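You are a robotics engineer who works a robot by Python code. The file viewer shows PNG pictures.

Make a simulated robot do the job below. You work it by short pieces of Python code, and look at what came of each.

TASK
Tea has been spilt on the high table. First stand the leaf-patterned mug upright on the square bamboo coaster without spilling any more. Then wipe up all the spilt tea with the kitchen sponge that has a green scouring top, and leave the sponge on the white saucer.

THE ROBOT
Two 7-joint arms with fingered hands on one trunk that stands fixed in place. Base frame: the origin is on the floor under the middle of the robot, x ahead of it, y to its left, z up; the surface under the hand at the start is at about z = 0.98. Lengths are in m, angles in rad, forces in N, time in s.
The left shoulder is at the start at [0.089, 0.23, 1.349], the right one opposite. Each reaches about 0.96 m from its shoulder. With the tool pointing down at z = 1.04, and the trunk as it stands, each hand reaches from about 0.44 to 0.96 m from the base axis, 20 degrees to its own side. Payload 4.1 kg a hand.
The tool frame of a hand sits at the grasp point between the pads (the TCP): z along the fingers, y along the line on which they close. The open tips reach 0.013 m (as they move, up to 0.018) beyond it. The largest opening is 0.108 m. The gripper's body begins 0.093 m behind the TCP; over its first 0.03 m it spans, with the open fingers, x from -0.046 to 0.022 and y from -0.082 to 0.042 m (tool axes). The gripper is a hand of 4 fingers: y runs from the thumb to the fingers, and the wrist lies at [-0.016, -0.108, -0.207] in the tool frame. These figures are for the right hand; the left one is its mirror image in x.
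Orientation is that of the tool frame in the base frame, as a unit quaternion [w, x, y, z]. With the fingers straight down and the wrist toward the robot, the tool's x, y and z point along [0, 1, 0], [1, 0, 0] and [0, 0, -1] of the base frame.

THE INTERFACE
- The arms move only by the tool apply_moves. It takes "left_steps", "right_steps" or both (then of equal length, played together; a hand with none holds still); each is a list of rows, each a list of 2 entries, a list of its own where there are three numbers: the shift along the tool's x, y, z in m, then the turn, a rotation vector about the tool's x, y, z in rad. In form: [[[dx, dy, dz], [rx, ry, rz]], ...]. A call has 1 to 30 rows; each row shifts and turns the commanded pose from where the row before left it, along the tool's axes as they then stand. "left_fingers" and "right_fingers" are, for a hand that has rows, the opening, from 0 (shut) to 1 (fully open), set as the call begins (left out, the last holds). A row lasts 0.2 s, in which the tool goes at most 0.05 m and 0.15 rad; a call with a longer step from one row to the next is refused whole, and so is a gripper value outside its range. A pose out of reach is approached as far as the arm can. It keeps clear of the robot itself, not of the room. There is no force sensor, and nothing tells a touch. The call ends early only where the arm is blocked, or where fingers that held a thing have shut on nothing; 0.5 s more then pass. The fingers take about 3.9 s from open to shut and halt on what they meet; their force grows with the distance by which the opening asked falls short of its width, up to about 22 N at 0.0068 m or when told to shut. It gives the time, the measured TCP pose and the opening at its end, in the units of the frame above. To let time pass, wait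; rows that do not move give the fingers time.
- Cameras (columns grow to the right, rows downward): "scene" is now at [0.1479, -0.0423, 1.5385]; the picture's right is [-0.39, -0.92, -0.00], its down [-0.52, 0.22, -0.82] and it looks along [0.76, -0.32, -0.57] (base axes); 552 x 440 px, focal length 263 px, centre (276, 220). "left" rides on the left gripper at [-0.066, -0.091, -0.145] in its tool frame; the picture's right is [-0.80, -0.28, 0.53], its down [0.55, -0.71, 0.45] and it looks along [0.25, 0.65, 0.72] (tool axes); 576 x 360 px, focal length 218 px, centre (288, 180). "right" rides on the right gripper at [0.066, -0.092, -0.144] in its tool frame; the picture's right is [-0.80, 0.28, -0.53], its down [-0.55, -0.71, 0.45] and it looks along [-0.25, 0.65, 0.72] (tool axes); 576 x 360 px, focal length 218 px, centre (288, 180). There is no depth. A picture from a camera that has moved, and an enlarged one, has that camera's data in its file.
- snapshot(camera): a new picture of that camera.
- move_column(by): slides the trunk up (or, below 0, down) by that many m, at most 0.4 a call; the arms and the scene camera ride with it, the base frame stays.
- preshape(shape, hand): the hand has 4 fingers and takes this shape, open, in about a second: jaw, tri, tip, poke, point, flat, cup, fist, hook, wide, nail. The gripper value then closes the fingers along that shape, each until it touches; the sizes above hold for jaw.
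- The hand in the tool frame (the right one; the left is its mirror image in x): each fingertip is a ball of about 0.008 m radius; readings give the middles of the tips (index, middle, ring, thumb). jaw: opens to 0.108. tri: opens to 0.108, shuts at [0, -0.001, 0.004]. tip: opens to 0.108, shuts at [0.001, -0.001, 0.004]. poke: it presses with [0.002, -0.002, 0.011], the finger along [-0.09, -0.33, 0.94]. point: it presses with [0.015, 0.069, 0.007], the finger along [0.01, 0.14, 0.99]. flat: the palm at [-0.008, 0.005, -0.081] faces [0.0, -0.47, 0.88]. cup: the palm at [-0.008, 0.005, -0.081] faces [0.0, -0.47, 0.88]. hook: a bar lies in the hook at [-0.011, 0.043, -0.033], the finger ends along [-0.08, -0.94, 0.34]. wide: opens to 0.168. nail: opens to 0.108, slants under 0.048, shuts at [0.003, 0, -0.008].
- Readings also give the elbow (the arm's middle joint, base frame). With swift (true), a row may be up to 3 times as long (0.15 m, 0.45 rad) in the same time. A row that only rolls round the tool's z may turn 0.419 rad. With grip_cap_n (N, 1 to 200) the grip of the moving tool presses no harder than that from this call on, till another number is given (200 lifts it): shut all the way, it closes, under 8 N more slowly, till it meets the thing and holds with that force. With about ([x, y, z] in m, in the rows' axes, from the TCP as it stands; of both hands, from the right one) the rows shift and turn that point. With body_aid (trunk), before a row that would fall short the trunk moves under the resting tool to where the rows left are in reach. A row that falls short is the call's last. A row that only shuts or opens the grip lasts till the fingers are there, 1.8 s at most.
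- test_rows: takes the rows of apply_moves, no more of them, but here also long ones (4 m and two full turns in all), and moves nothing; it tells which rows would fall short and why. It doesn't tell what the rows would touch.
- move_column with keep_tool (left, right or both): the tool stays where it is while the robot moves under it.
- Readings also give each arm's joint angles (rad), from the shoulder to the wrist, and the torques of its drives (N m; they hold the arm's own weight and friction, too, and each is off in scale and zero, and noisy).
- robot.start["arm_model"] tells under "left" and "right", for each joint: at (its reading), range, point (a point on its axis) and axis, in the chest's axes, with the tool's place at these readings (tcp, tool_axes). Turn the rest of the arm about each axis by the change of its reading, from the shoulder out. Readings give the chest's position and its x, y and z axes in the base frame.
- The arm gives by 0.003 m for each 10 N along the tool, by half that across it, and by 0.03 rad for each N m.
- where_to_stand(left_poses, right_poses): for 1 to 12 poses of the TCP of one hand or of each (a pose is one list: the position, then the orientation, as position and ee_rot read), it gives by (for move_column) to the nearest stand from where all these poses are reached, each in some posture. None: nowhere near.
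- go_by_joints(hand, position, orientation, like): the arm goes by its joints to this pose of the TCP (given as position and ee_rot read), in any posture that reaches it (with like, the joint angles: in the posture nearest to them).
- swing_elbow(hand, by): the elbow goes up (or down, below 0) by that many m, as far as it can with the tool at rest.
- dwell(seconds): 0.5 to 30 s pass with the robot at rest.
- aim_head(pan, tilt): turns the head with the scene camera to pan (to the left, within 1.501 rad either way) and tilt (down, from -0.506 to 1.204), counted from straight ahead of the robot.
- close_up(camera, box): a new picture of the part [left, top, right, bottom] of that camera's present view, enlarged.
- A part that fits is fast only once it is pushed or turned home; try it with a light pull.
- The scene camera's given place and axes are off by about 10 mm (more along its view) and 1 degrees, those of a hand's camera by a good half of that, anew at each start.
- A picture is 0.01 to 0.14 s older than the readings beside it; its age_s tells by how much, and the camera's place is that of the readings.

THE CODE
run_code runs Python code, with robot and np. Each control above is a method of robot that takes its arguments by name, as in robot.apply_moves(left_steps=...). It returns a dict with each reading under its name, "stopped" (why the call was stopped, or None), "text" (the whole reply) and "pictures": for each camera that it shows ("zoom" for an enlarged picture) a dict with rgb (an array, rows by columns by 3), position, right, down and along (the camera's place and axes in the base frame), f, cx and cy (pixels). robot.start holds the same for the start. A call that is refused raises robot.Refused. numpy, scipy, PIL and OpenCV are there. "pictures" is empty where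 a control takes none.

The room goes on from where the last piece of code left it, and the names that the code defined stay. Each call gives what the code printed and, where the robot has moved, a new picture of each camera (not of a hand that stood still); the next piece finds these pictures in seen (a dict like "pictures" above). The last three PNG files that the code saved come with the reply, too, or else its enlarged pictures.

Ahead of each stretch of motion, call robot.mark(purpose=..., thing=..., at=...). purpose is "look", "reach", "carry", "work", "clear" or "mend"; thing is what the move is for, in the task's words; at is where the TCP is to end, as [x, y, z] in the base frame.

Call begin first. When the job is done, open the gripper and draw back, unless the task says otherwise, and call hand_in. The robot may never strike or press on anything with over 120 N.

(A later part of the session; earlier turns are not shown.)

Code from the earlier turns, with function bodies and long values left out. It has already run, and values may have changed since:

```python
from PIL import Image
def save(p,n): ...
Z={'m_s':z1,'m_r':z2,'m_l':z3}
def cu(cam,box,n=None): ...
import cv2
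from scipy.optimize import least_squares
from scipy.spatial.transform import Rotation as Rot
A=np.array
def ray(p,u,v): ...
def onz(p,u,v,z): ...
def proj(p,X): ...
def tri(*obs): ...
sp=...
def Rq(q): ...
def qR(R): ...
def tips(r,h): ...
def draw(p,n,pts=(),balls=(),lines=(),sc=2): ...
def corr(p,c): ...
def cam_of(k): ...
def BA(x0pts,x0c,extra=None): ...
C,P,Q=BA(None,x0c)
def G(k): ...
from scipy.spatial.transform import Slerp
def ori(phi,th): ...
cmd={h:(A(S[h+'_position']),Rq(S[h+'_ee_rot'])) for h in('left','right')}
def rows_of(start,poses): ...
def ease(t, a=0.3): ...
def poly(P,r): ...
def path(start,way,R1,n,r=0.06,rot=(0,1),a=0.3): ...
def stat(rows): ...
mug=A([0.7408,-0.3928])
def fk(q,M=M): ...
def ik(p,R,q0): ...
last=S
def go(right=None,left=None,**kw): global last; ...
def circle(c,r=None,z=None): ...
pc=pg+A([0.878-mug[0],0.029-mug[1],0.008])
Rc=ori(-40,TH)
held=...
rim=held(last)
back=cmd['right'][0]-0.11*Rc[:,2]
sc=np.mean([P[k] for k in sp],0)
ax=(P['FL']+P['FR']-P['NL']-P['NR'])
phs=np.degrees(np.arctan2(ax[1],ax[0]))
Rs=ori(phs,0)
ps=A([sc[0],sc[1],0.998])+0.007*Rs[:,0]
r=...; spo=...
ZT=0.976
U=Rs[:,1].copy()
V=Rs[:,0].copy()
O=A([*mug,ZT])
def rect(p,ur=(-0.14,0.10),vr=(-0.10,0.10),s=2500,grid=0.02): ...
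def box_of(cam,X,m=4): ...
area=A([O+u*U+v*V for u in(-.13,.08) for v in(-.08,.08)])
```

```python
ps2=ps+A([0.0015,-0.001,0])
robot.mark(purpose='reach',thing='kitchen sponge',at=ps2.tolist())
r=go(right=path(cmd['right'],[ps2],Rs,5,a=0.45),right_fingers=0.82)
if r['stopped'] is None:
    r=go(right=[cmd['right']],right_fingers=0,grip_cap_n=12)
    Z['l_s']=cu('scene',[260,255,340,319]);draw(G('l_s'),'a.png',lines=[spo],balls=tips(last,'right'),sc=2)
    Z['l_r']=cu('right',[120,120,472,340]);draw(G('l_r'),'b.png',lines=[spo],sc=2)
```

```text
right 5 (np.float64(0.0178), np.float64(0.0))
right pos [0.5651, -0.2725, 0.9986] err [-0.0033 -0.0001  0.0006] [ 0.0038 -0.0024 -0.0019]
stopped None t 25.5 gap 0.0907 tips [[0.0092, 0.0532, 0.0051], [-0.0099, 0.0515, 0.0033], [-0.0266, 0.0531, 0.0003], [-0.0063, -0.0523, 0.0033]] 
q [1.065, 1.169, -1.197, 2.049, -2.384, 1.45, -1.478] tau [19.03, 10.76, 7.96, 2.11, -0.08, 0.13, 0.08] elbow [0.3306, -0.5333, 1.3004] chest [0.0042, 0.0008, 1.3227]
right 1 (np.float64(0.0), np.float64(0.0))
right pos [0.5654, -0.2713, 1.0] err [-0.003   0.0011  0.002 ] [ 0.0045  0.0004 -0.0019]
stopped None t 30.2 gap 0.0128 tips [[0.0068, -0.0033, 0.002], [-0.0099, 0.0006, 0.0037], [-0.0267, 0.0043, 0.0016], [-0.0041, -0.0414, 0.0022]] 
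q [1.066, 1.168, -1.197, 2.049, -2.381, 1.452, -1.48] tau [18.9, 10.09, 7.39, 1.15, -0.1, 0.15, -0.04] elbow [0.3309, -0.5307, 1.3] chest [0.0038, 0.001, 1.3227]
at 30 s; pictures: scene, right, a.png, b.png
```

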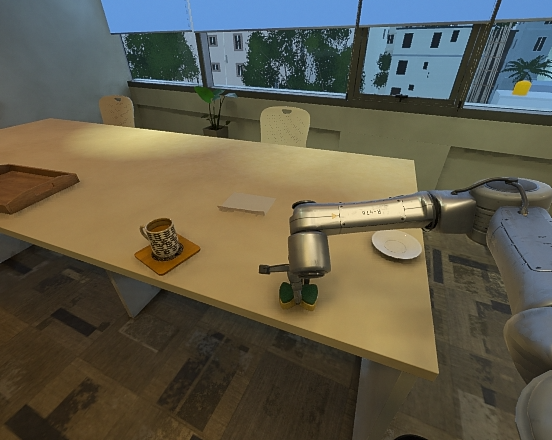

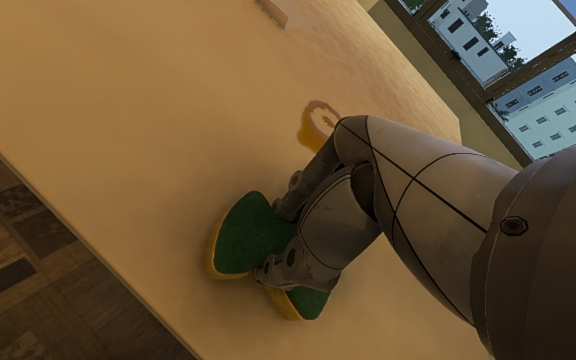

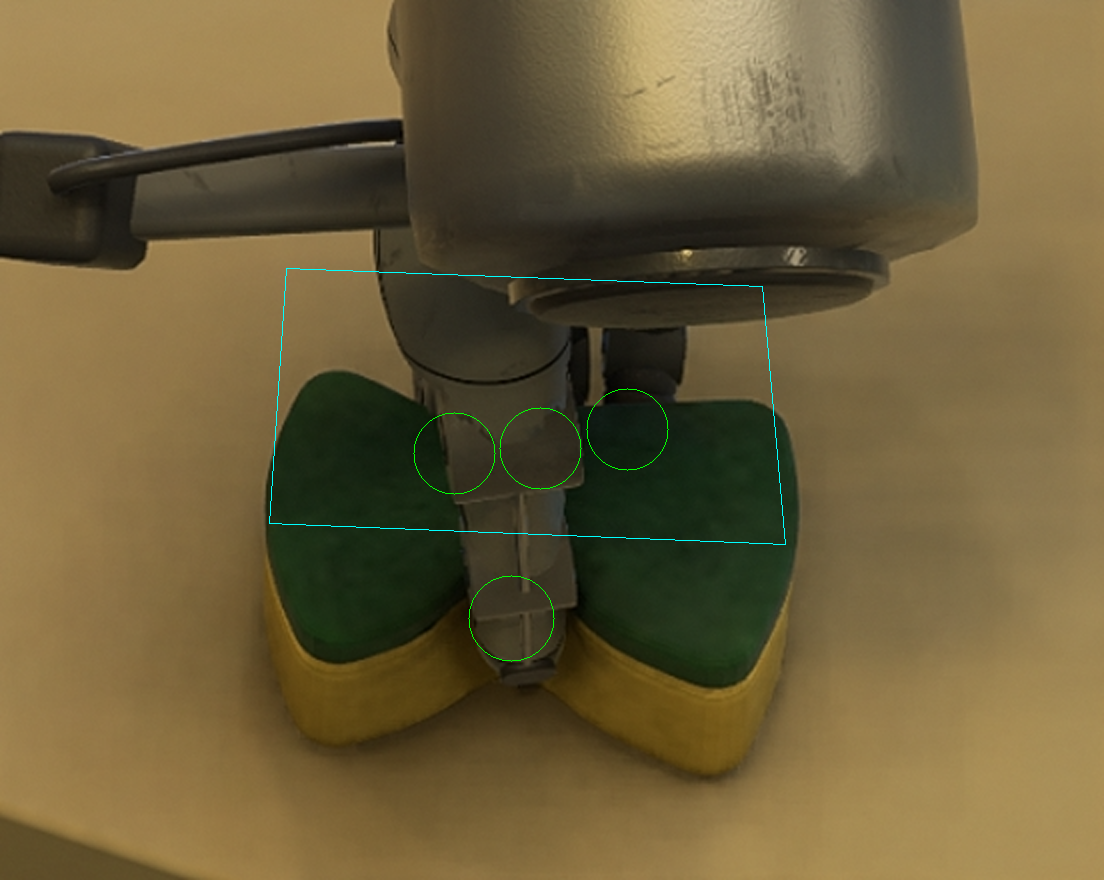

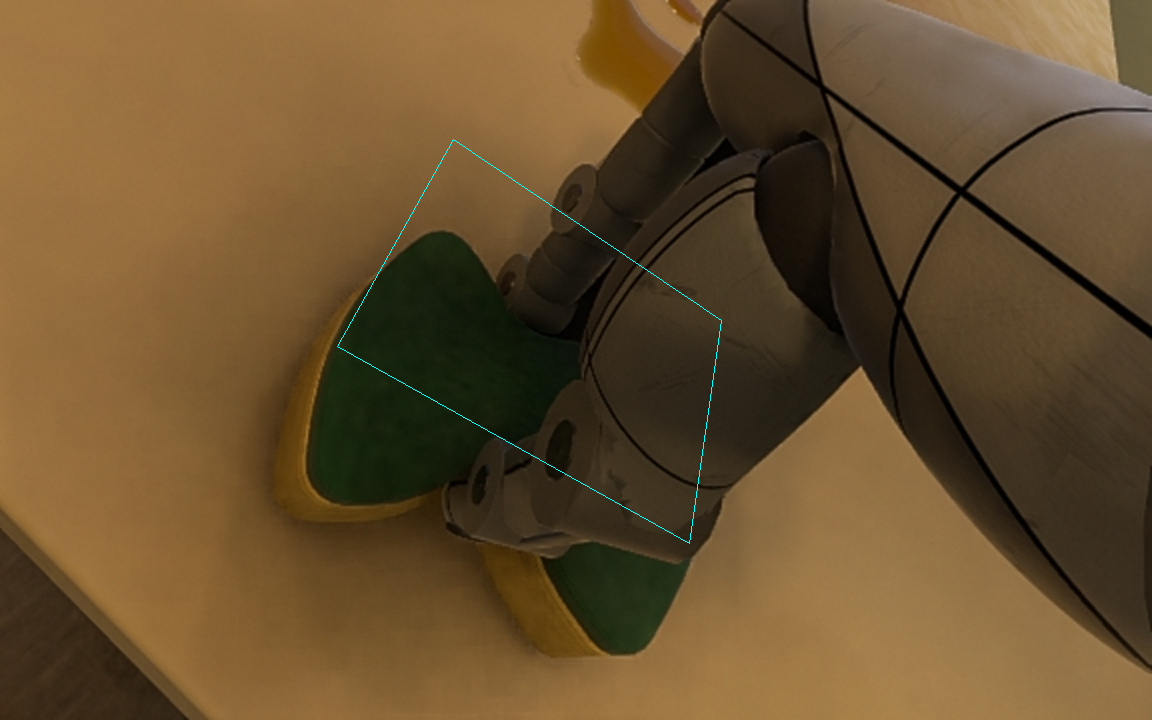

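```python
robot.mark(purpose='mend',thing='kitchen sponge',at=ps2.tolist())
r=go(right=[cmd['right']],right_fingers=0.43)
Z['l_s']=cu('scene',[260,255,340,319]);draw(G('l_s'),'a.png',lines=[spo],balls=tips(last,'right'),sc=2)
Z['l_r']=cu('right',[120,120,472,340]);draw(G('l_r'),'b.png',lines=[spo],sc=2)
print(r['text'])
```

```text
right 1 (np.float64(0.0), np.float64(0.0))
right pos [0.5655, -0.2716, 0.9989] err [-0.0029  0.0008  0.0009] [ 0.0021 -0.0034 -0.0019]
stopped None t 31.5 gap 0.0526 tips [[0.0081, 0.0369, 0.0036], [-0.0098, 0.0354, 0.0029], [-0.0276, 0.035, 0.0001], [-0.0018, -0.0283, 0.0013]] 
q [1.066, 1.168, -1.197, 2.049, -2.384, 1.452, -1.478] tau [19.35, 10.59, 7.77, 1.71, -0.05, 0.07, 0.02] elbow [0.3309, -0.5307, 1.3] chest [0.0041, 0.0008, 1.3227]
clock: 31.5
left_position: [0.5574, 0.2725, 1.2619]
left_ee_rot: [-0.002, 0.707, 0.707, -0.001]
left_finger_gap: 0.108
left_shape: jaw
left_fingertips: [[-0.0084, 0.0607, 0.0047], [0.0097, 0.0607, 0.0036], [0.0274, 0.0619, 0.0004], [0.007, -0.0608, 0.0022]]
left_joint angles: [1.869, 1.557, -1.669, 2.41, 1.244, -1.143, 1.36]
left_joint torques: [13.5, -0.2, 7.92, -3.32, -1.65, 0.04, 0.09]
left_elbow: [0.2334, 0.5606, 1.4959]
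right_position: [0.5655, -0.2716, 0.9989]
right_ee_rot: [0.0, 0.853, 0.523, 0.002]
right_finger_gap: 0.0526
right_shape: jaw
right_fingertips: [[0.0081, 0.0369, 0.0036], [-0.0098, 0.0354, 0.0029], [-0.0276, 0.035, 0.0001], [-0.0018, -0.0283, 0.0013]]
right_joint angles: [1.066, 1.168, -1.197, 2.049, -2.384, 1.452, -1.478]
right_joint torques: [19.35, 10.59, 7.77, 1.71, -0.05, 0.07, 0.02]
right_elbow: [0.3309, -0.5307, 1.3]
right joints allow a turn about the tool's z of: [5.061, -1.047]
trunk travel left (down, up): [-0.83, 0.11]
chest position: [0.0041, 0.0008, 1.3227]
chest axes: [[1.0, 0.0, -0.0036], [0.0, 1.0, -0.0001], [0.0036, 0.0001, 1.0]]
head pan, tilt: [-0.398, 0.602]
at 32 s; pictures: scene, right, a.png, b.png
```

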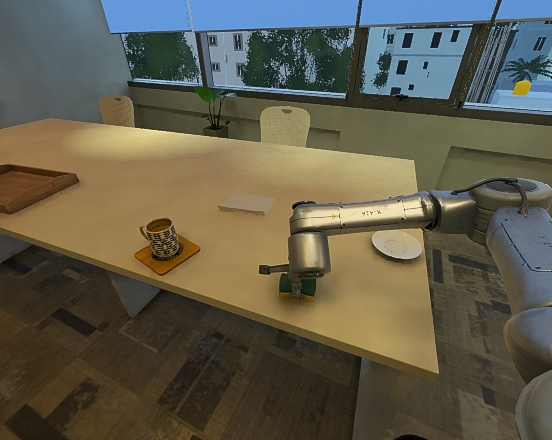

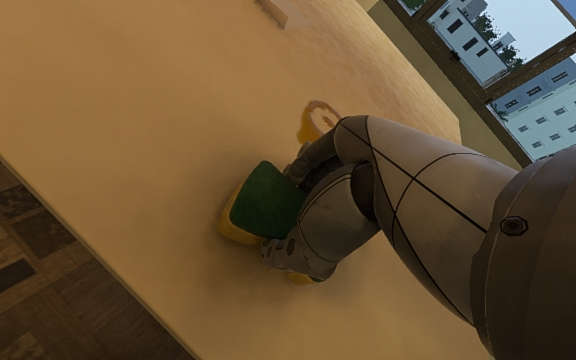

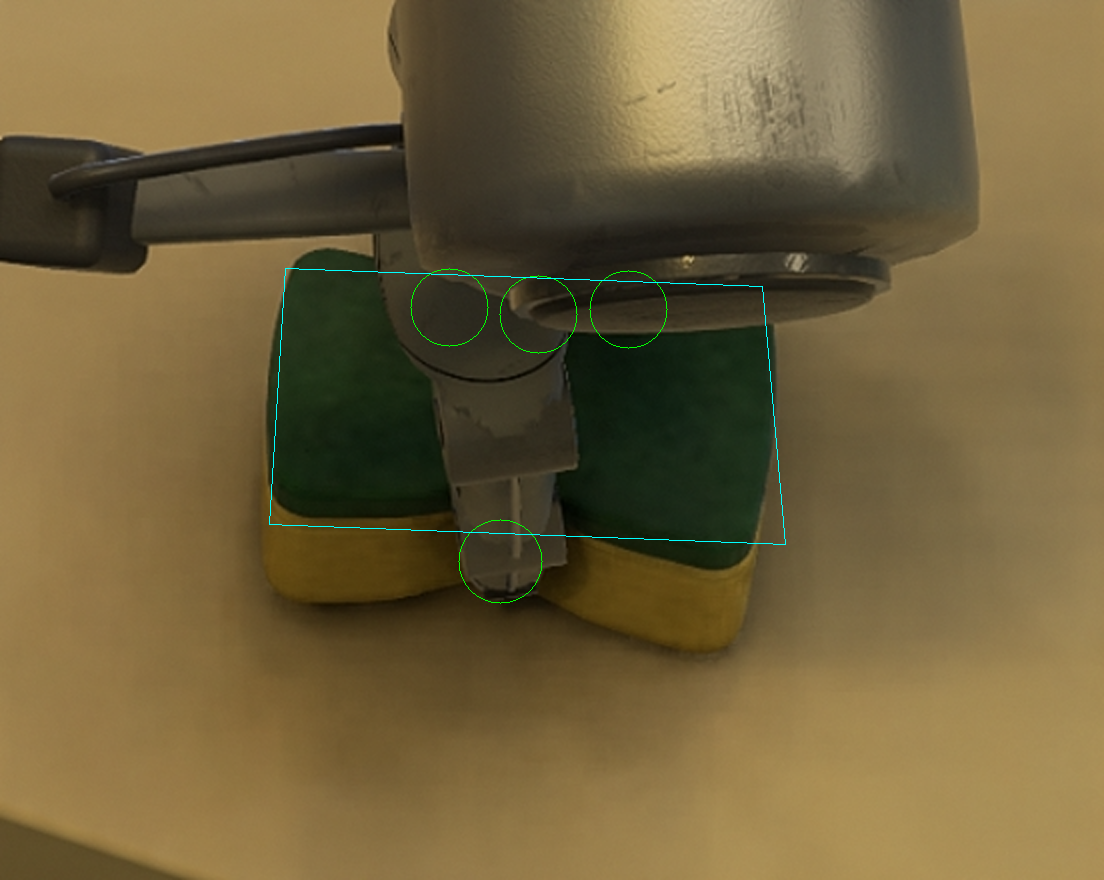

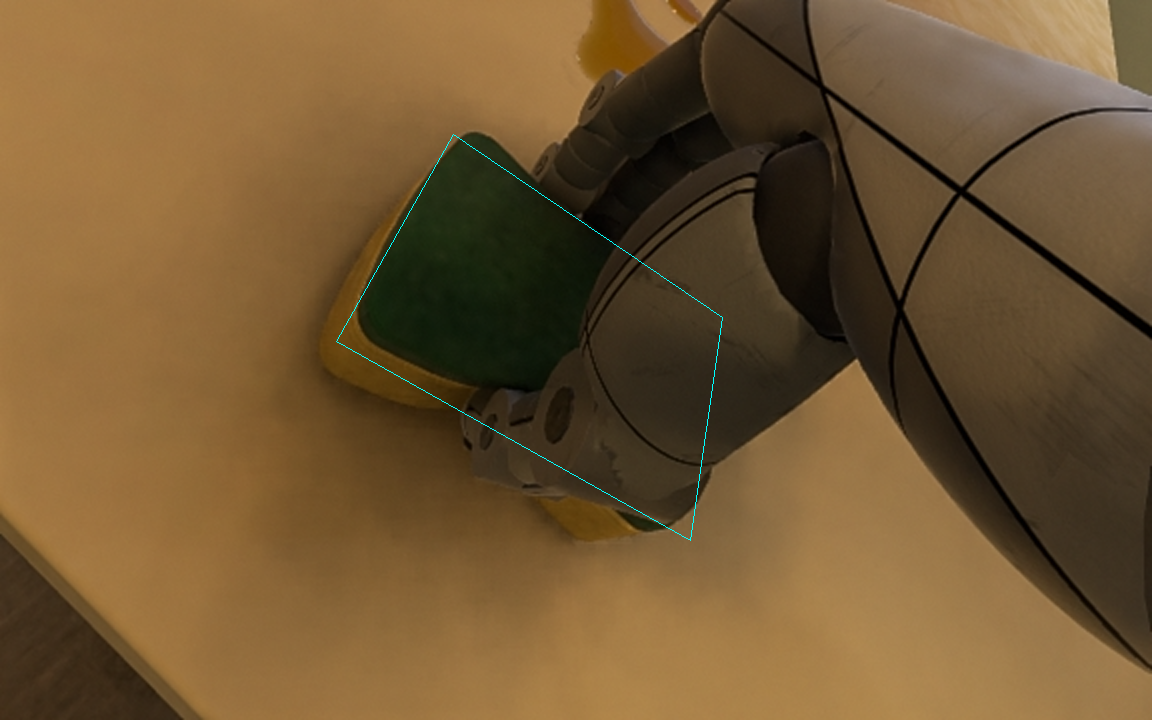

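```python
def W(u,v,z): 
    p=O+(u-0.001)*U+(v+0.005)*V;p[2]=z;return p
def timed(start,way,speeds,R1=None,r=0.015,acc=0.25):
    # way: points; speeds: speed limit on the leg that ends in each point
    pts_=[start[0]]+list(way);X,s=poly(pts_,r)
    ss=np.linspace(0,s[-1],800);leg=np.r_[0,np.cumsum(np.linalg.norm(np.diff(A(pts_),axis=0),axis=1))];leg*=s[-1]/leg[-1]
    v=A(speeds,float)[np.clip(np.searchsorted(leg,ss)-1,0,len(speeds)-1)];v[0]=v[-1]=0;ds=ss[1]
    for i in range(1,800): v[i]=min(v[i],np.sqrt(v[i-1]**2+2*acc*ds))
    for i in range(798,-1,-1): v[i]=min(v[i],np.sqrt(v[i+1]**2+2*acc*ds))
    t=np.r_[0,np.cumsum(2*ds/(v[1:]+v[:-1]))];n=int(np.ceil(t[-1]/0.2));si=np.interp(np.arange(1,n+1)/n*t[-1],t,ss)
    sl=Slerp([0,1],Rot.from_matrix([start[1],start[1] if R1 is None else R1]))
    return [(A([np.interp(x,s,X[:,k]) for k in range(3)]),sl(min(1,x/s[-1])).as_matrix()) for x in si]
zw=0.994
L=timed(cmd['right'],[W(-0.195,0.02,1.012),W(-0.145,0.018,1.012),W(-0.125,0.018,zw),W(0.065,0.018,zw)],[.08,.12,.07,.05])
print(len(L));t=robot.test_rows(right_steps=rows_of(cmd['right'],L));print(t['text'])
if 'every row is in reach' in t['text']:
    robot.mark(purpose='work',thing='spilt tea',at=L[-1][0].tolist())
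    r=go(right=L)
    Z['n_s']=cu('scene',[260,205,350,277]);draw(G('n_s'),'a.png',sc=2)
    Z['n_r']=cu('right',[90,140,442,360]);draw(G('n_r'),'b.png',sc=2)
    Image.fromarray(np.hstack([rect(G('n_s')),rect(G('n_r'))])).save('c.png')
```

```text
26
every row is in reach
right fingertips at the last pose, as now bent (base frame): [[0.84, -0.408, 0.991], [0.832, -0.424, 0.991], [0.825, -0.44, 0.995], [0.786, -0.391, 0.993]]
right 26 (np.float64(0.022), np.float64(0.0))
right pos [0.8062, -0.399, 0.9949] err [-0.0021  0.0022  0.0009] [ 0.0038 -0.0024 -0.0019]
stopped None t 37.4 gap 0.0457 tips [[0.0086, 0.0329, 0.0044], [-0.0107, 0.0316, 0.0037], [-0.0274, 0.0288, 0.0011], [-0.0032, -0.0304, 0.0032]] 
q [1.154, 0.942, -1.154, 0.97, -2.131, 0.972, -2.244] tau [24.94, 12.62, 6.02, 0.9, 0.09, -0.45, 0.06] elbow [0.3912, -0.4686, 1.2804] chest [0.0043, 0.0011, 1.3227]
at 37 s; pictures: scene, right, a.png, b.png, c.png
```

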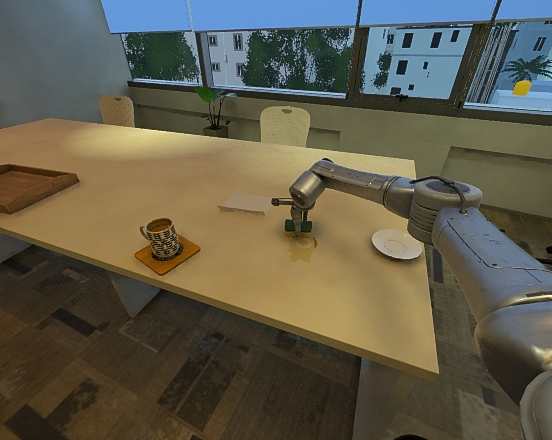

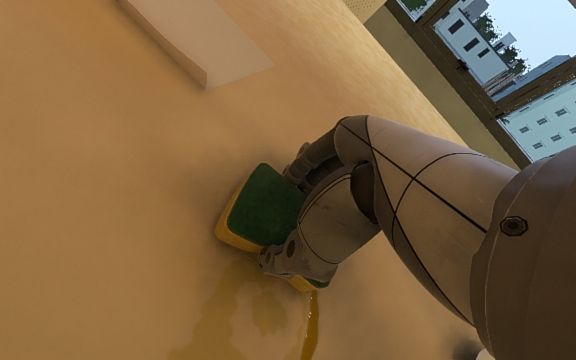

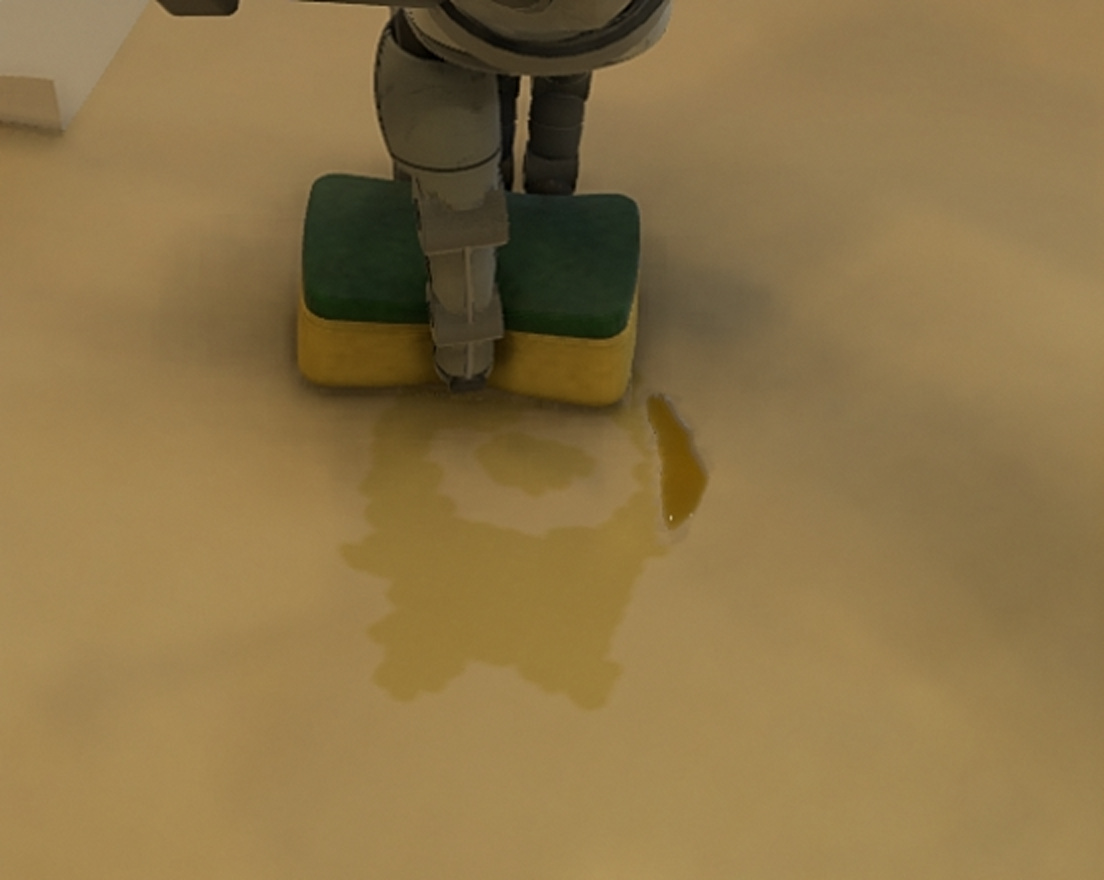

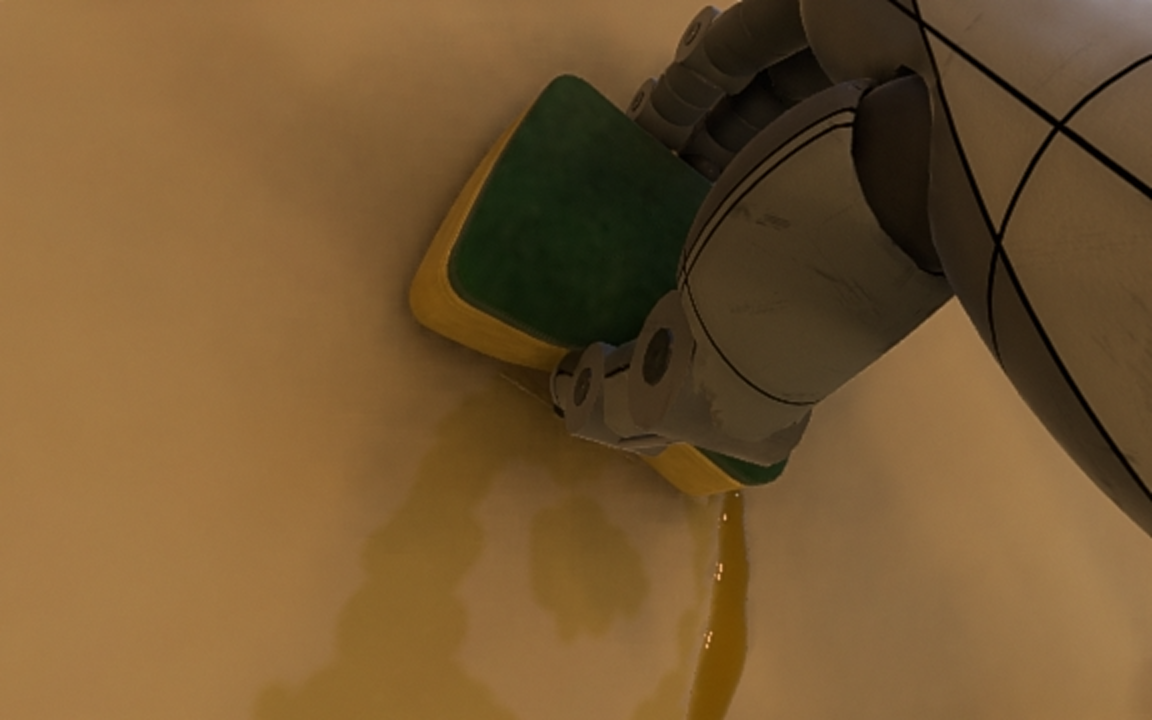

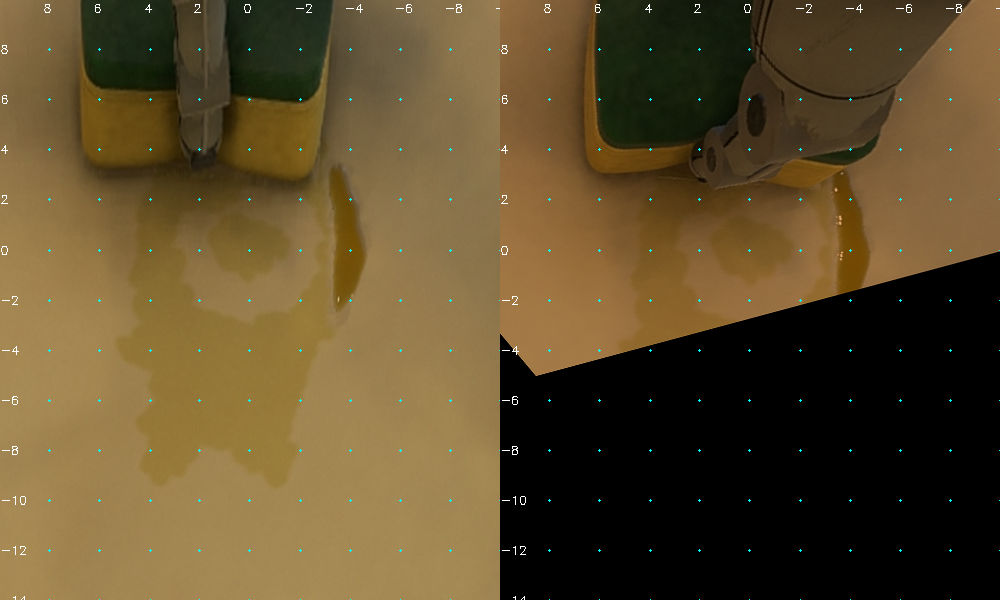

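```python
zw=0.993
L=timed(cmd['right'],[W(0.06,-0.018,zw),W(-0.04,-0.016,zw),W(-0.108,-0.005,zw),W(-0.108,0.014,zw),W(0.0,0.014,zw),W(0.085,0.006,zw)],[.07,.06,.07,.07,.07,.07])
print(len(L))
robot.mark(purpose='work',thing='spilt tea',at=L[-1][0].tolist())
k=int(np.argmin([(p-O)@U for p,_ in L]))+1
t=robot.test_rows(right_steps=rows_of(cmd['right'],L[::2]+[L[-1]]));print(t['text'])
def look(tag):
    Z[tag+'_s']=cu('scene',[260,205,350,277]);draw(G(tag+'_s'),'a.png',sc=2)
    Z[tag+'_r']=cu('right',[90,140,442,360]);draw(G(tag+'_r'),'b.png',sc=1)
    Image.fromarray(np.hstack([rect(G(tag+'_s')),rect(G(tag+'_r'))])).save('c.png')
if 'every row is in reach' in t['text']:
    r=go(right=L[:k])
    if r['stopped'] is None: r=go(right=L[k:])
    look('o')
```

```text
32
every row is in reach
right fingertips at the last pose, as now bent (base frame): [[0.852, -0.428, 0.99], [0.843, -0.443, 0.99], [0.833, -0.457, 0.993], [0.791, -0.409, 0.991]]
right 17 (np.float64(0.0138), np.float64(0.0))
right pos [0.6466, -0.332, 0.9954] err [-0.0021  0.0016  0.0024] [ 0.001  -0.0017 -0.0019]
stopped None t 41.3 gap 0.0463 tips [[0.0087, 0.0344, 0.0036], [-0.0099, 0.0331, 0.0048], [-0.0272, 0.0298, 0.0012], [-0.0032, -0.0299, 0.0046]] 
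q [1.07, 1.185, -1.187, 1.747, -2.318, 1.236, -1.717] tau [20.04, 10.09, 7.8, 1.96, 0.39, -0.17, 0.1] elbow [0.3273, -0.5355, 1.3037] chest [0.0044, 0.0009, 1.3227]
right 15 (np.float64(0.0138), np.float64(0.0))
right pos [0.818, -0.4199, 0.996] err [-0.0027  0.001   0.003 ] [ 0.0051  0.0031 -0.0009]
stopped None t 44.8 gap 0.0467 tips [[0.0074, 0.034, 0.0039], [-0.0086, 0.033, 0.0045], [-0.0268, 0.0291, 0.0011], [-0.0025, -0.0309, 0.0049]] 
q [1.155, 0.922, -1.138, 0.862, -2.089, 0.934, -2.344] tau [25.08, 12.97, 5.65, 0.79, 0.1, -0.43, 0.05] elbow [0.3942, -0.4621, 1.2793] chest [0.0044, 0.001, 1.3227]
at 45 s; pictures: scene, right, a.png, b.png, c.png
```

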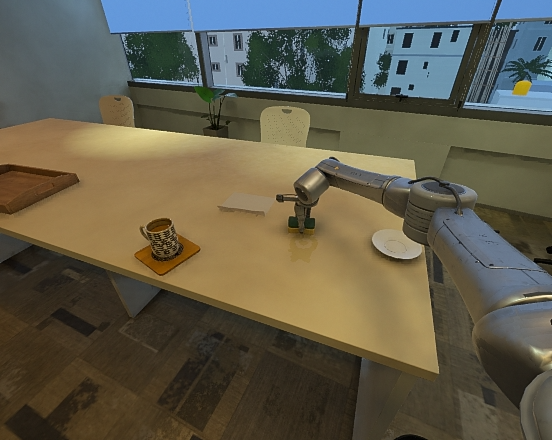

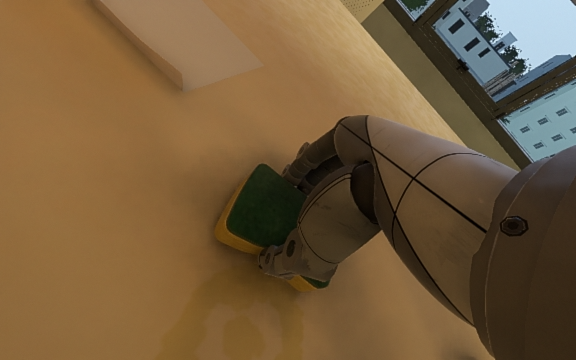

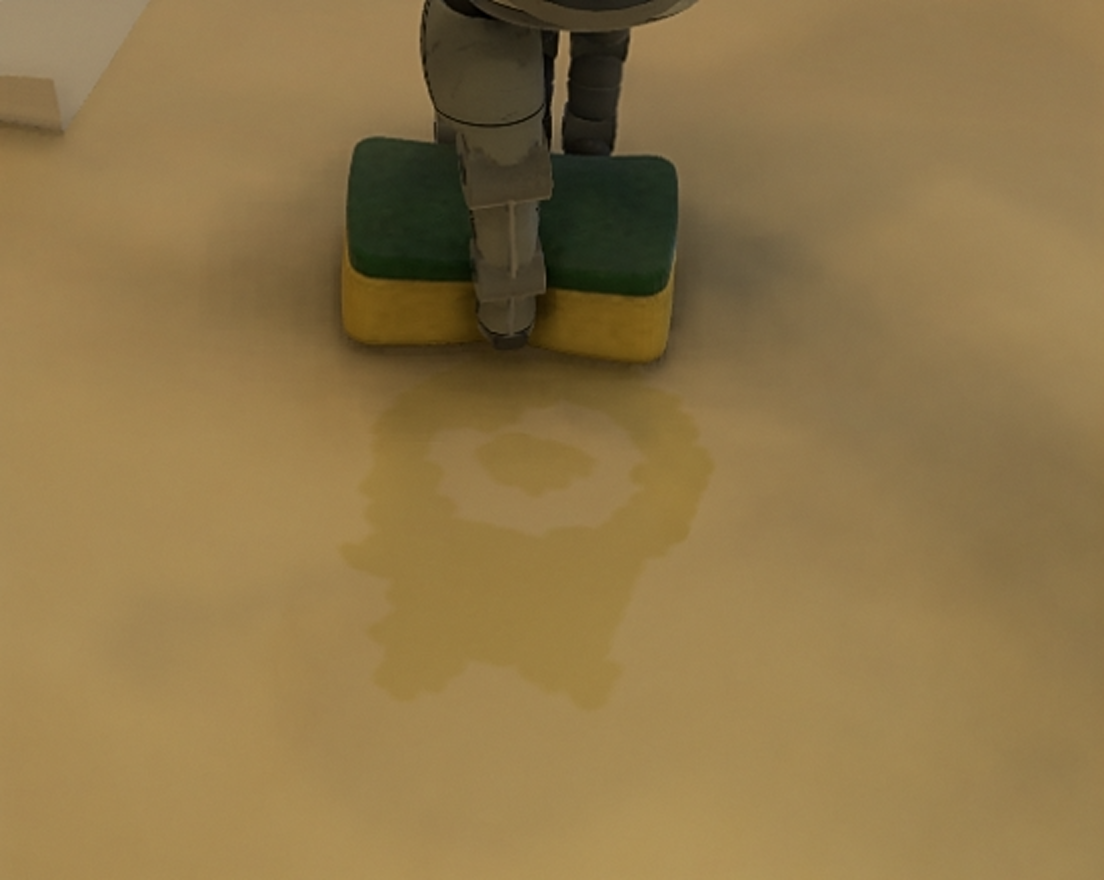

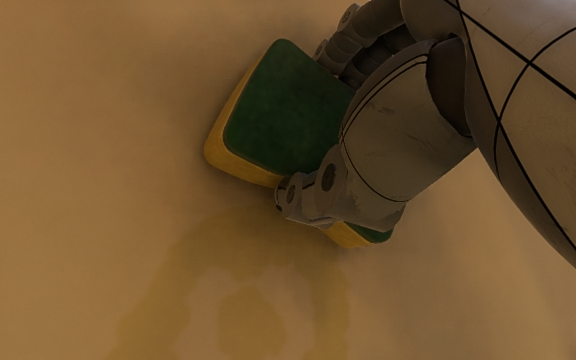

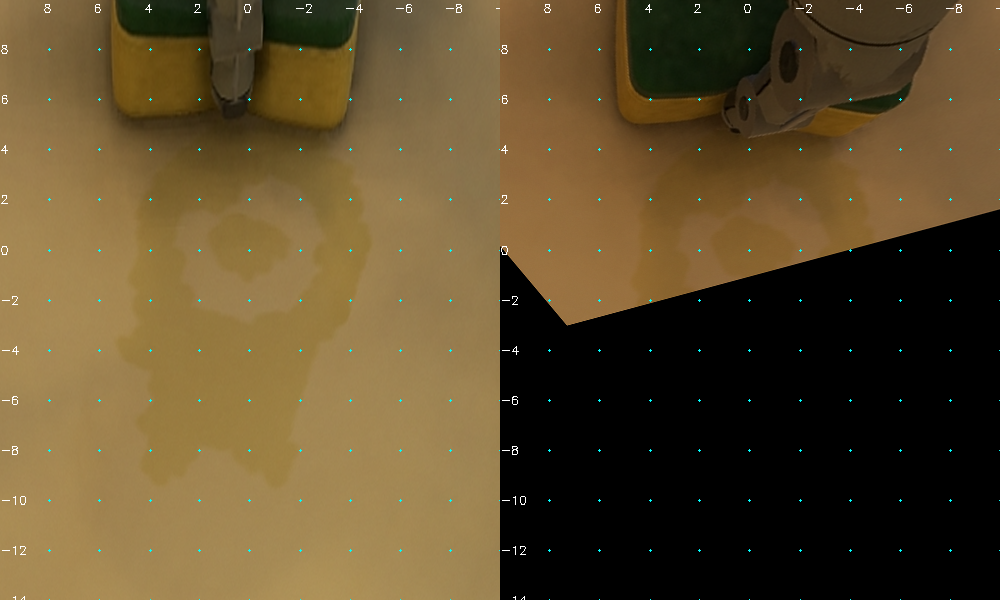

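```python
def chroma(p,ur=(-0.14,0.10),vr=(-0.10,0.10),s=2500):
    us=np.arange(ur[1],ur[0],-1/s);vs=np.arange(vr[1],vr[0],-1/s)
    uv=proj(p,O+us[:,None,None]*U+vs[None,:,None]*V).astype(np.float32)
    im=cv2.remap(np.asarray(p['rgb']).astype(np.float32),uv[...,0]-.5,uv[...,1]-.5,cv2.INTER_LINEAR)
    im=cv2.GaussianBlur(im,(0,0),2);return im[...,2]/(im[...,0]+1e-3)
def probe(p):
    c=chroma(p);f=lambda u,v:c[int((.1-u)*2500)-5:int((.1-u)*2500)+5,int((.1-v)*2500)-5:int((.1-v)*2500)+5].mean()
    return A([f(-.07,.01),f(-.045,.01),f(-.06,.03),f(-.06,-.01),f(-.01,.036),f(0,0),f(0,-.04),f(-.01,-.039)]),A([f(-.11,.01),f(-.06,.06),f(-.06,-.04),f(0,-.06),f(-.02,-.005)])
def cimg(p): return cv2.applyColorMap(np.clip((chroma(p)-.3)/.3*255,0,255).astype(np.uint8),cv2.COLORMAP_VIRIDIS)[...,::-1]
for k in('h_s','n_s','o_s'): print(k,*probe(G(k)))
Image.fromarray(np.hstack([cimg(G(k)) for k in('n_s','o_s')])).save('a.png')
```

```text
h_s [0.035  0.0596 0.0487 0.0628 0.075  0.1052 0.096  0.1147] [0.     0.4929 0.5328 0.6169 0.5579]
n_s [0.3817 0.3853 0.3788 0.3833 0.3629 0.3644 0.0594 0.085 ] [0.5071 0.4925 0.5186 0.5294 0.5075]
o_s [0.4201 0.4182 0.4235 0.4266 0.4068 0.411  0.4033 0.3961] [0.5102 0.4951 0.5163 0.5183 0.516 ]
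at 45 s; pictures: a.png
```

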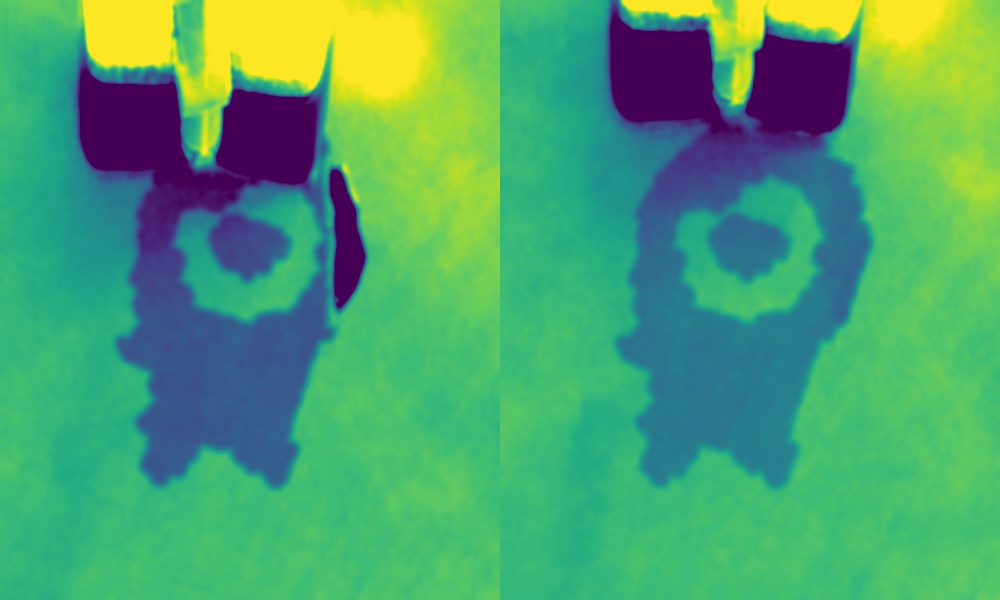

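```python
robot.mark(purpose='look',thing='spilt tea',at=cmd['right'][0].tolist())
r=robot.dwell(seconds=5);print(r['clock'])
Z['q_s']=cu('scene',[260,205,350,277]);draw(G('q_s'),'b.png',sc=1)
for k in('n_s','o_s','q_s'): print(k,*probe(G(k)))
Image.fromarray(np.hstack([cimg(G(k)) for k in('o_s','q_s')])).save('a.png')
```

```text
49.8
n_s [0.3817 0.3853 0.3788 0.3833 0.3629 0.3644 0.0594 0.085 ] [0.5071 0.4925 0.5186 0.5294 0.5075]
o_s [0.4201 0.4182 0.4235 0.4266 0.4068 0.411  0.4033 0.3961] [0.5102 0.4951 0.5163 0.5183 0.516 ]
q_s [0.4487 0.4496 0.4491 0.4569 0.4379 0.4377 0.4329 0.4218] [0.5111 0.495  0.515  0.5216 0.5169]
at 50 s; pictures: scene, b.png, a.png
```

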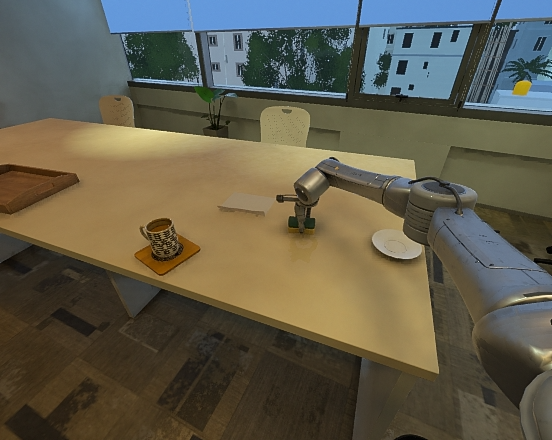

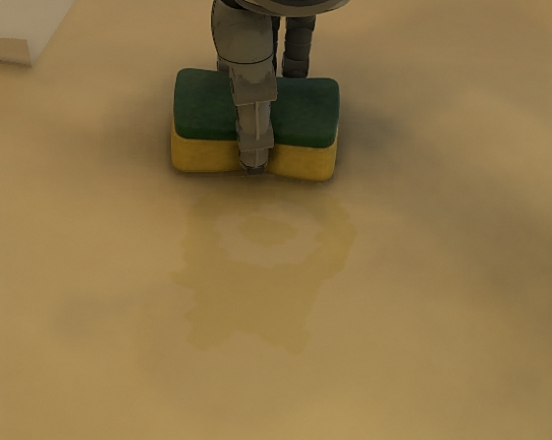

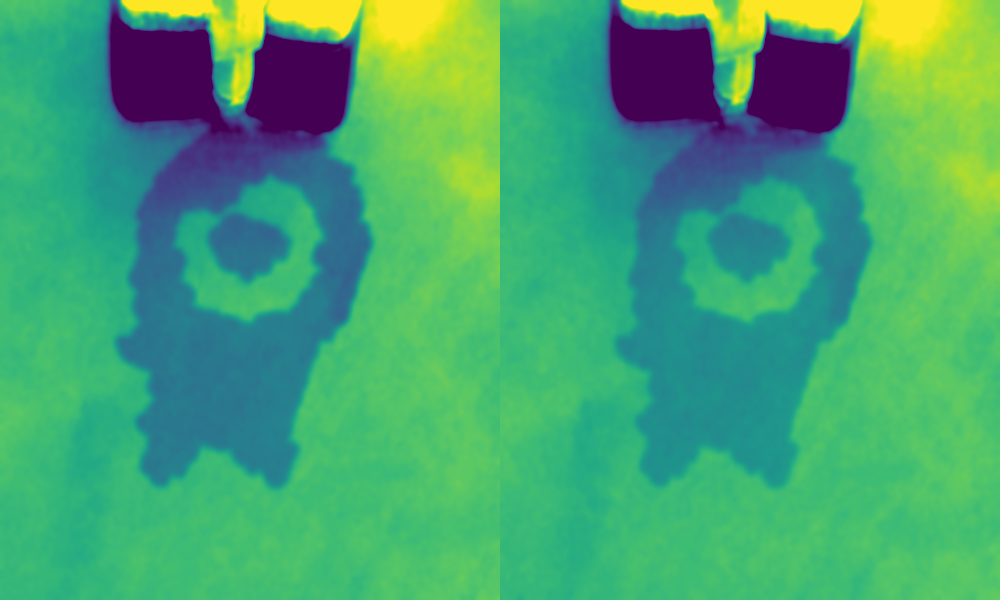

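```python
g=G('p_s');ring=[(181,216),(230,192),(325,251),(280,277),(212,259),(300,216)]
s=least_squares(lambda x:[np.linalg.norm(onz(g,u,v,x[0])[:2]-Q['sau'][:2])-x[1] for u,v in ring],[.985,.03]);print('well',s.x,s.fun)
Rp=ori(-42,0);pp=A([*Q['sau'][:2],1.011])+0.005*Rp[:,0]+A([0.002,-0.001,0])
p=cmd['right'][0]
L=timed(cmd['right'],[A([p[0]-.005,p[1]-.005,1.05]),pp+[0,0,0.045],pp+[0,0,0.015]],[.08,.18,.07],R1=Rp,r=0.04)
t=robot.test_rows(right_steps=rows_of(cmd['right'],L));print(t['text'])
if 'every row is in reach' in t['text']:
    robot.mark(purpose='carry',thing='kitchen sponge',at=pp.tolist())
    r=go(right=L)
    Z['t_s']=cu('scene',[250,195,360,283]);draw(G('t_s'),'a.png',sc=2)
    Z['u_s']=cu('scene',[355,200,443,270]);draw(G('u_s'),'b.png',lines=[circle(Q['sau'])],sc=2)
    Z['u_r']=cu('right',[110,130,462,350]);draw(G('u_r'),'c.png',lines=[circle(Q['sau'])],sc=2)
```

```text
well [0.9853 0.0341] [-0.0001 -0.0003  0.0014  0.     -0.0005 -0.0005]
every row is in reach
right fingertips at the last pose, as now bent (base frame): [[0.632, -0.661, 1.023], [0.619, -0.674, 1.023], [0.604, -0.685, 1.026], [0.576, -0.627, 1.024]]
right 17 (np.float64(0.034), np.float64(0.0243))
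right pos [0.6013, -0.6474, 1.0251] err [-0.0012 -0.0007 -0.0009] [ 0.0045 -0.0002  0.0028]
stopped None t 53.7 gap 0.047 tips [[0.0093, 0.0346, 0.005], [-0.0084, 0.0345, 0.0054], [-0.0266, 0.0296, 0.001], [-0.0026, -0.0301, 0.0035]] 
q [0.857, 1.581, -1.141, 1.374, -1.951, 0.829, -2.145] tau [15.66, 18.49, 8.18, -0.71, 0.27, -0.34, 0.09] elbow [0.2004, -0.6036, 1.3545] chest [0.0049, -0.0012, 1.3232]
at 54 s; pictures: scene, right, a.png, b.png, c.png
```

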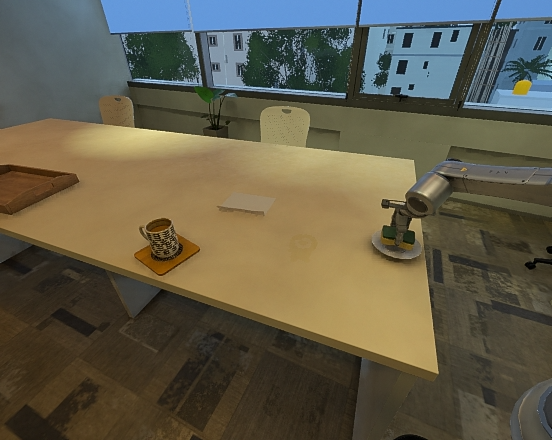

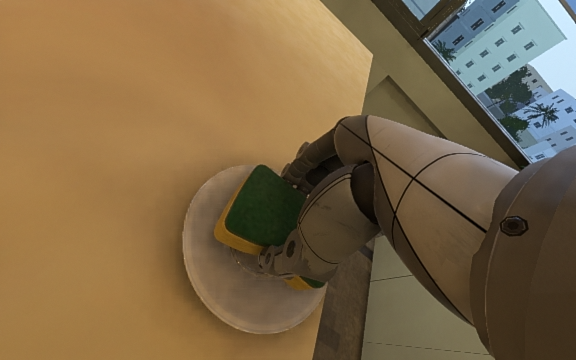

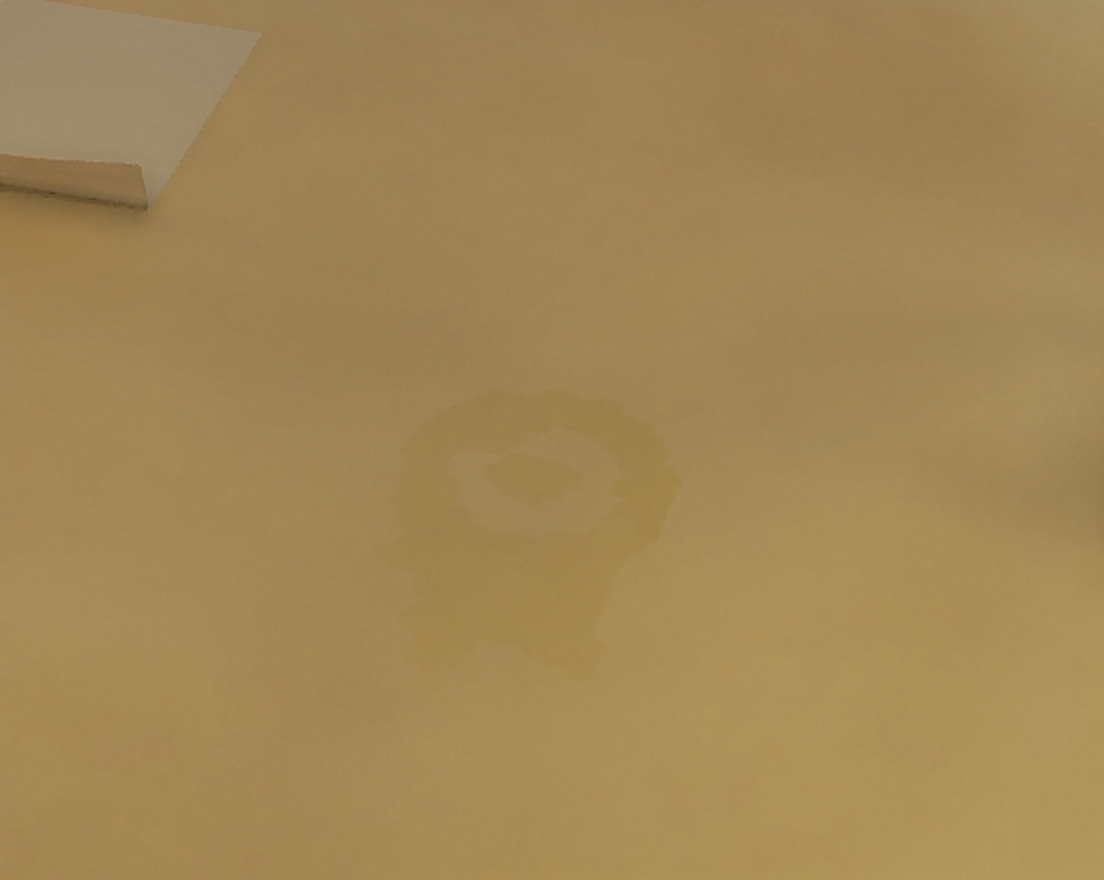

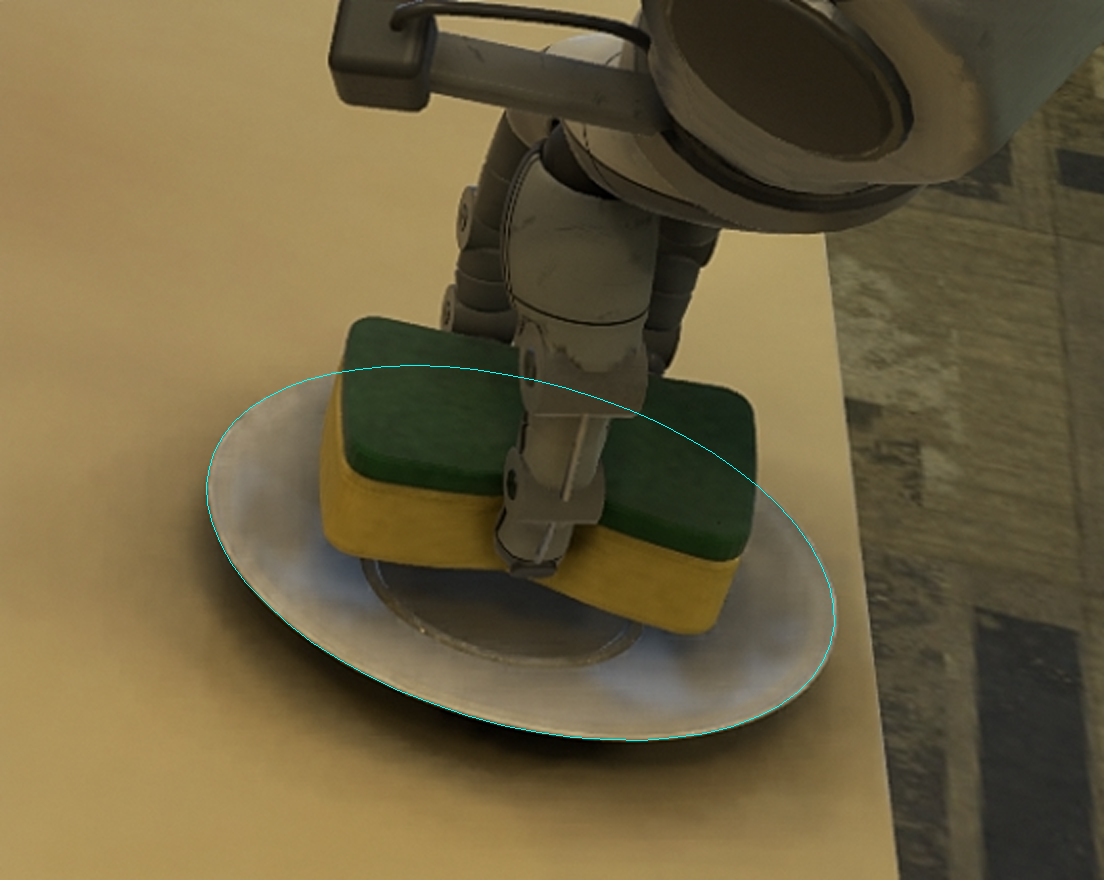

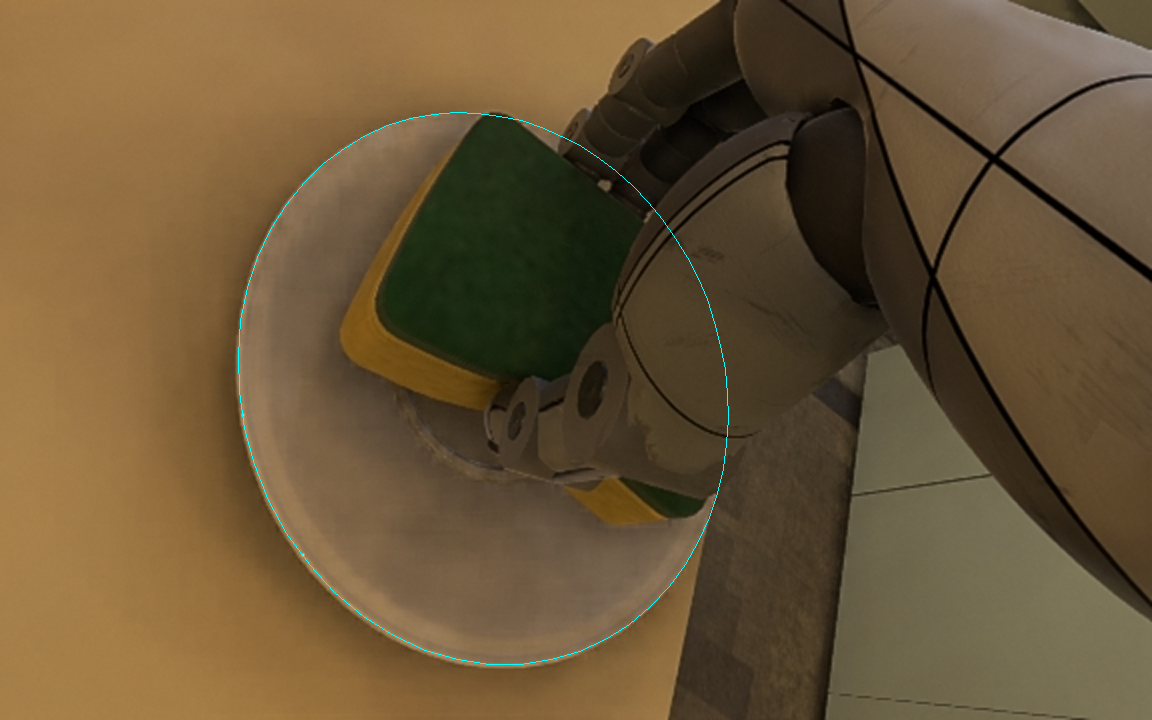

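```python
r=go(right=path(cmd['right'],[pp],Rp,3,a=0.5))
up=pp+A([-0.05,0.03,0.16])
robot.mark(purpose='clear',thing='kitchen sponge',at=up.tolist())
r=go(right=[cmd['right']],right_fingers=0.8)
if r['right_finger_gap']>0.075:
    r=go(right=path(cmd['right'],[pp+[0,0,0.08],up],Rp,7,r=0.04),right_fingers=1)
cu('scene',[355,205,443,275],'a.png');cu('scene',[190,180,370,324],'b.png');cu('scene',[115,200,215,280],'c.png')
```

```text
right 3 (np.float64(0.0075), np.float64(0.0))
right pos [0.6, -0.6459, 1.0114] err [-0.0025  0.0008  0.0004] [0.0037 0.0016 0.0028]
stopped None t 55.5 gap 0.047 tips [[0.0093, 0.0346, 0.005], [-0.0091, 0.0336, 0.0042], [-0.0266, 0.0296, 0.001], [-0.003, -0.0305, 0.0032]] 
q [0.841, 1.564, -1.147, 1.365, -1.972, 0.812, -2.126] tau [16.19, 19.02, 8.39, -1.02, 0.36, -0.4, 0.01] elbow [0.2005, -0.6033, 1.3546] chest [0.0049, -0.0012, 1.3232]
right 1 (np.float64(0.0), np.float64(0.0))
right pos [0.6014, -0.646, 1.0096] err [-0.0011  0.0007 -0.0014] [ 0.0045 -0.0002  0.0028]
stopped None t 56.5 gap 0.0857 tips [[0.0094, 0.0517, 0.0044], [-0.0102, 0.051, 0.0053], [-0.027, 0.0509, 0.0001], [-0.0054, -0.0514, 0.0022]] 
q [0.841, 1.562, -1.147, 1.361, -1.97, 0.81, -2.128] tau [15.76, 18.86, 8.14, -0.91, 0.29, -0.35, 0.04] elbow [0.2025, -0.602, 1.354] chest [0.0049, -0.0012, 1.3232]
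right 7 (np.float64(0.0322), np.float64(0.0))
right pos [0.5505, -0.6159, 1.172] err [-0.002   0.0008  0.001 ] [ 0.0026 -0.001   0.0028]
stopped None t 58.4 gap 0.1046 tips [[0.0093, 0.062, 0.004], [-0.0095, 0.0623, 0.0044], [-0.0281, 0.0618, 0.0004], [-0.0071, -0.0603, 0.0025]] 
q [0.963, 1.831, -1.031, 1.632, -1.815, 1.056, -2.178] tau [12.74, 15.08, 8.87, -1.9, 0.3, -0.3, 0.01] elbow [0.1325, -0.6043, 1.4352] chest [0.0045, -0.0012, 1.3232]
at 58 s; pictures: scene, right, a.png, b.png, c.png
```

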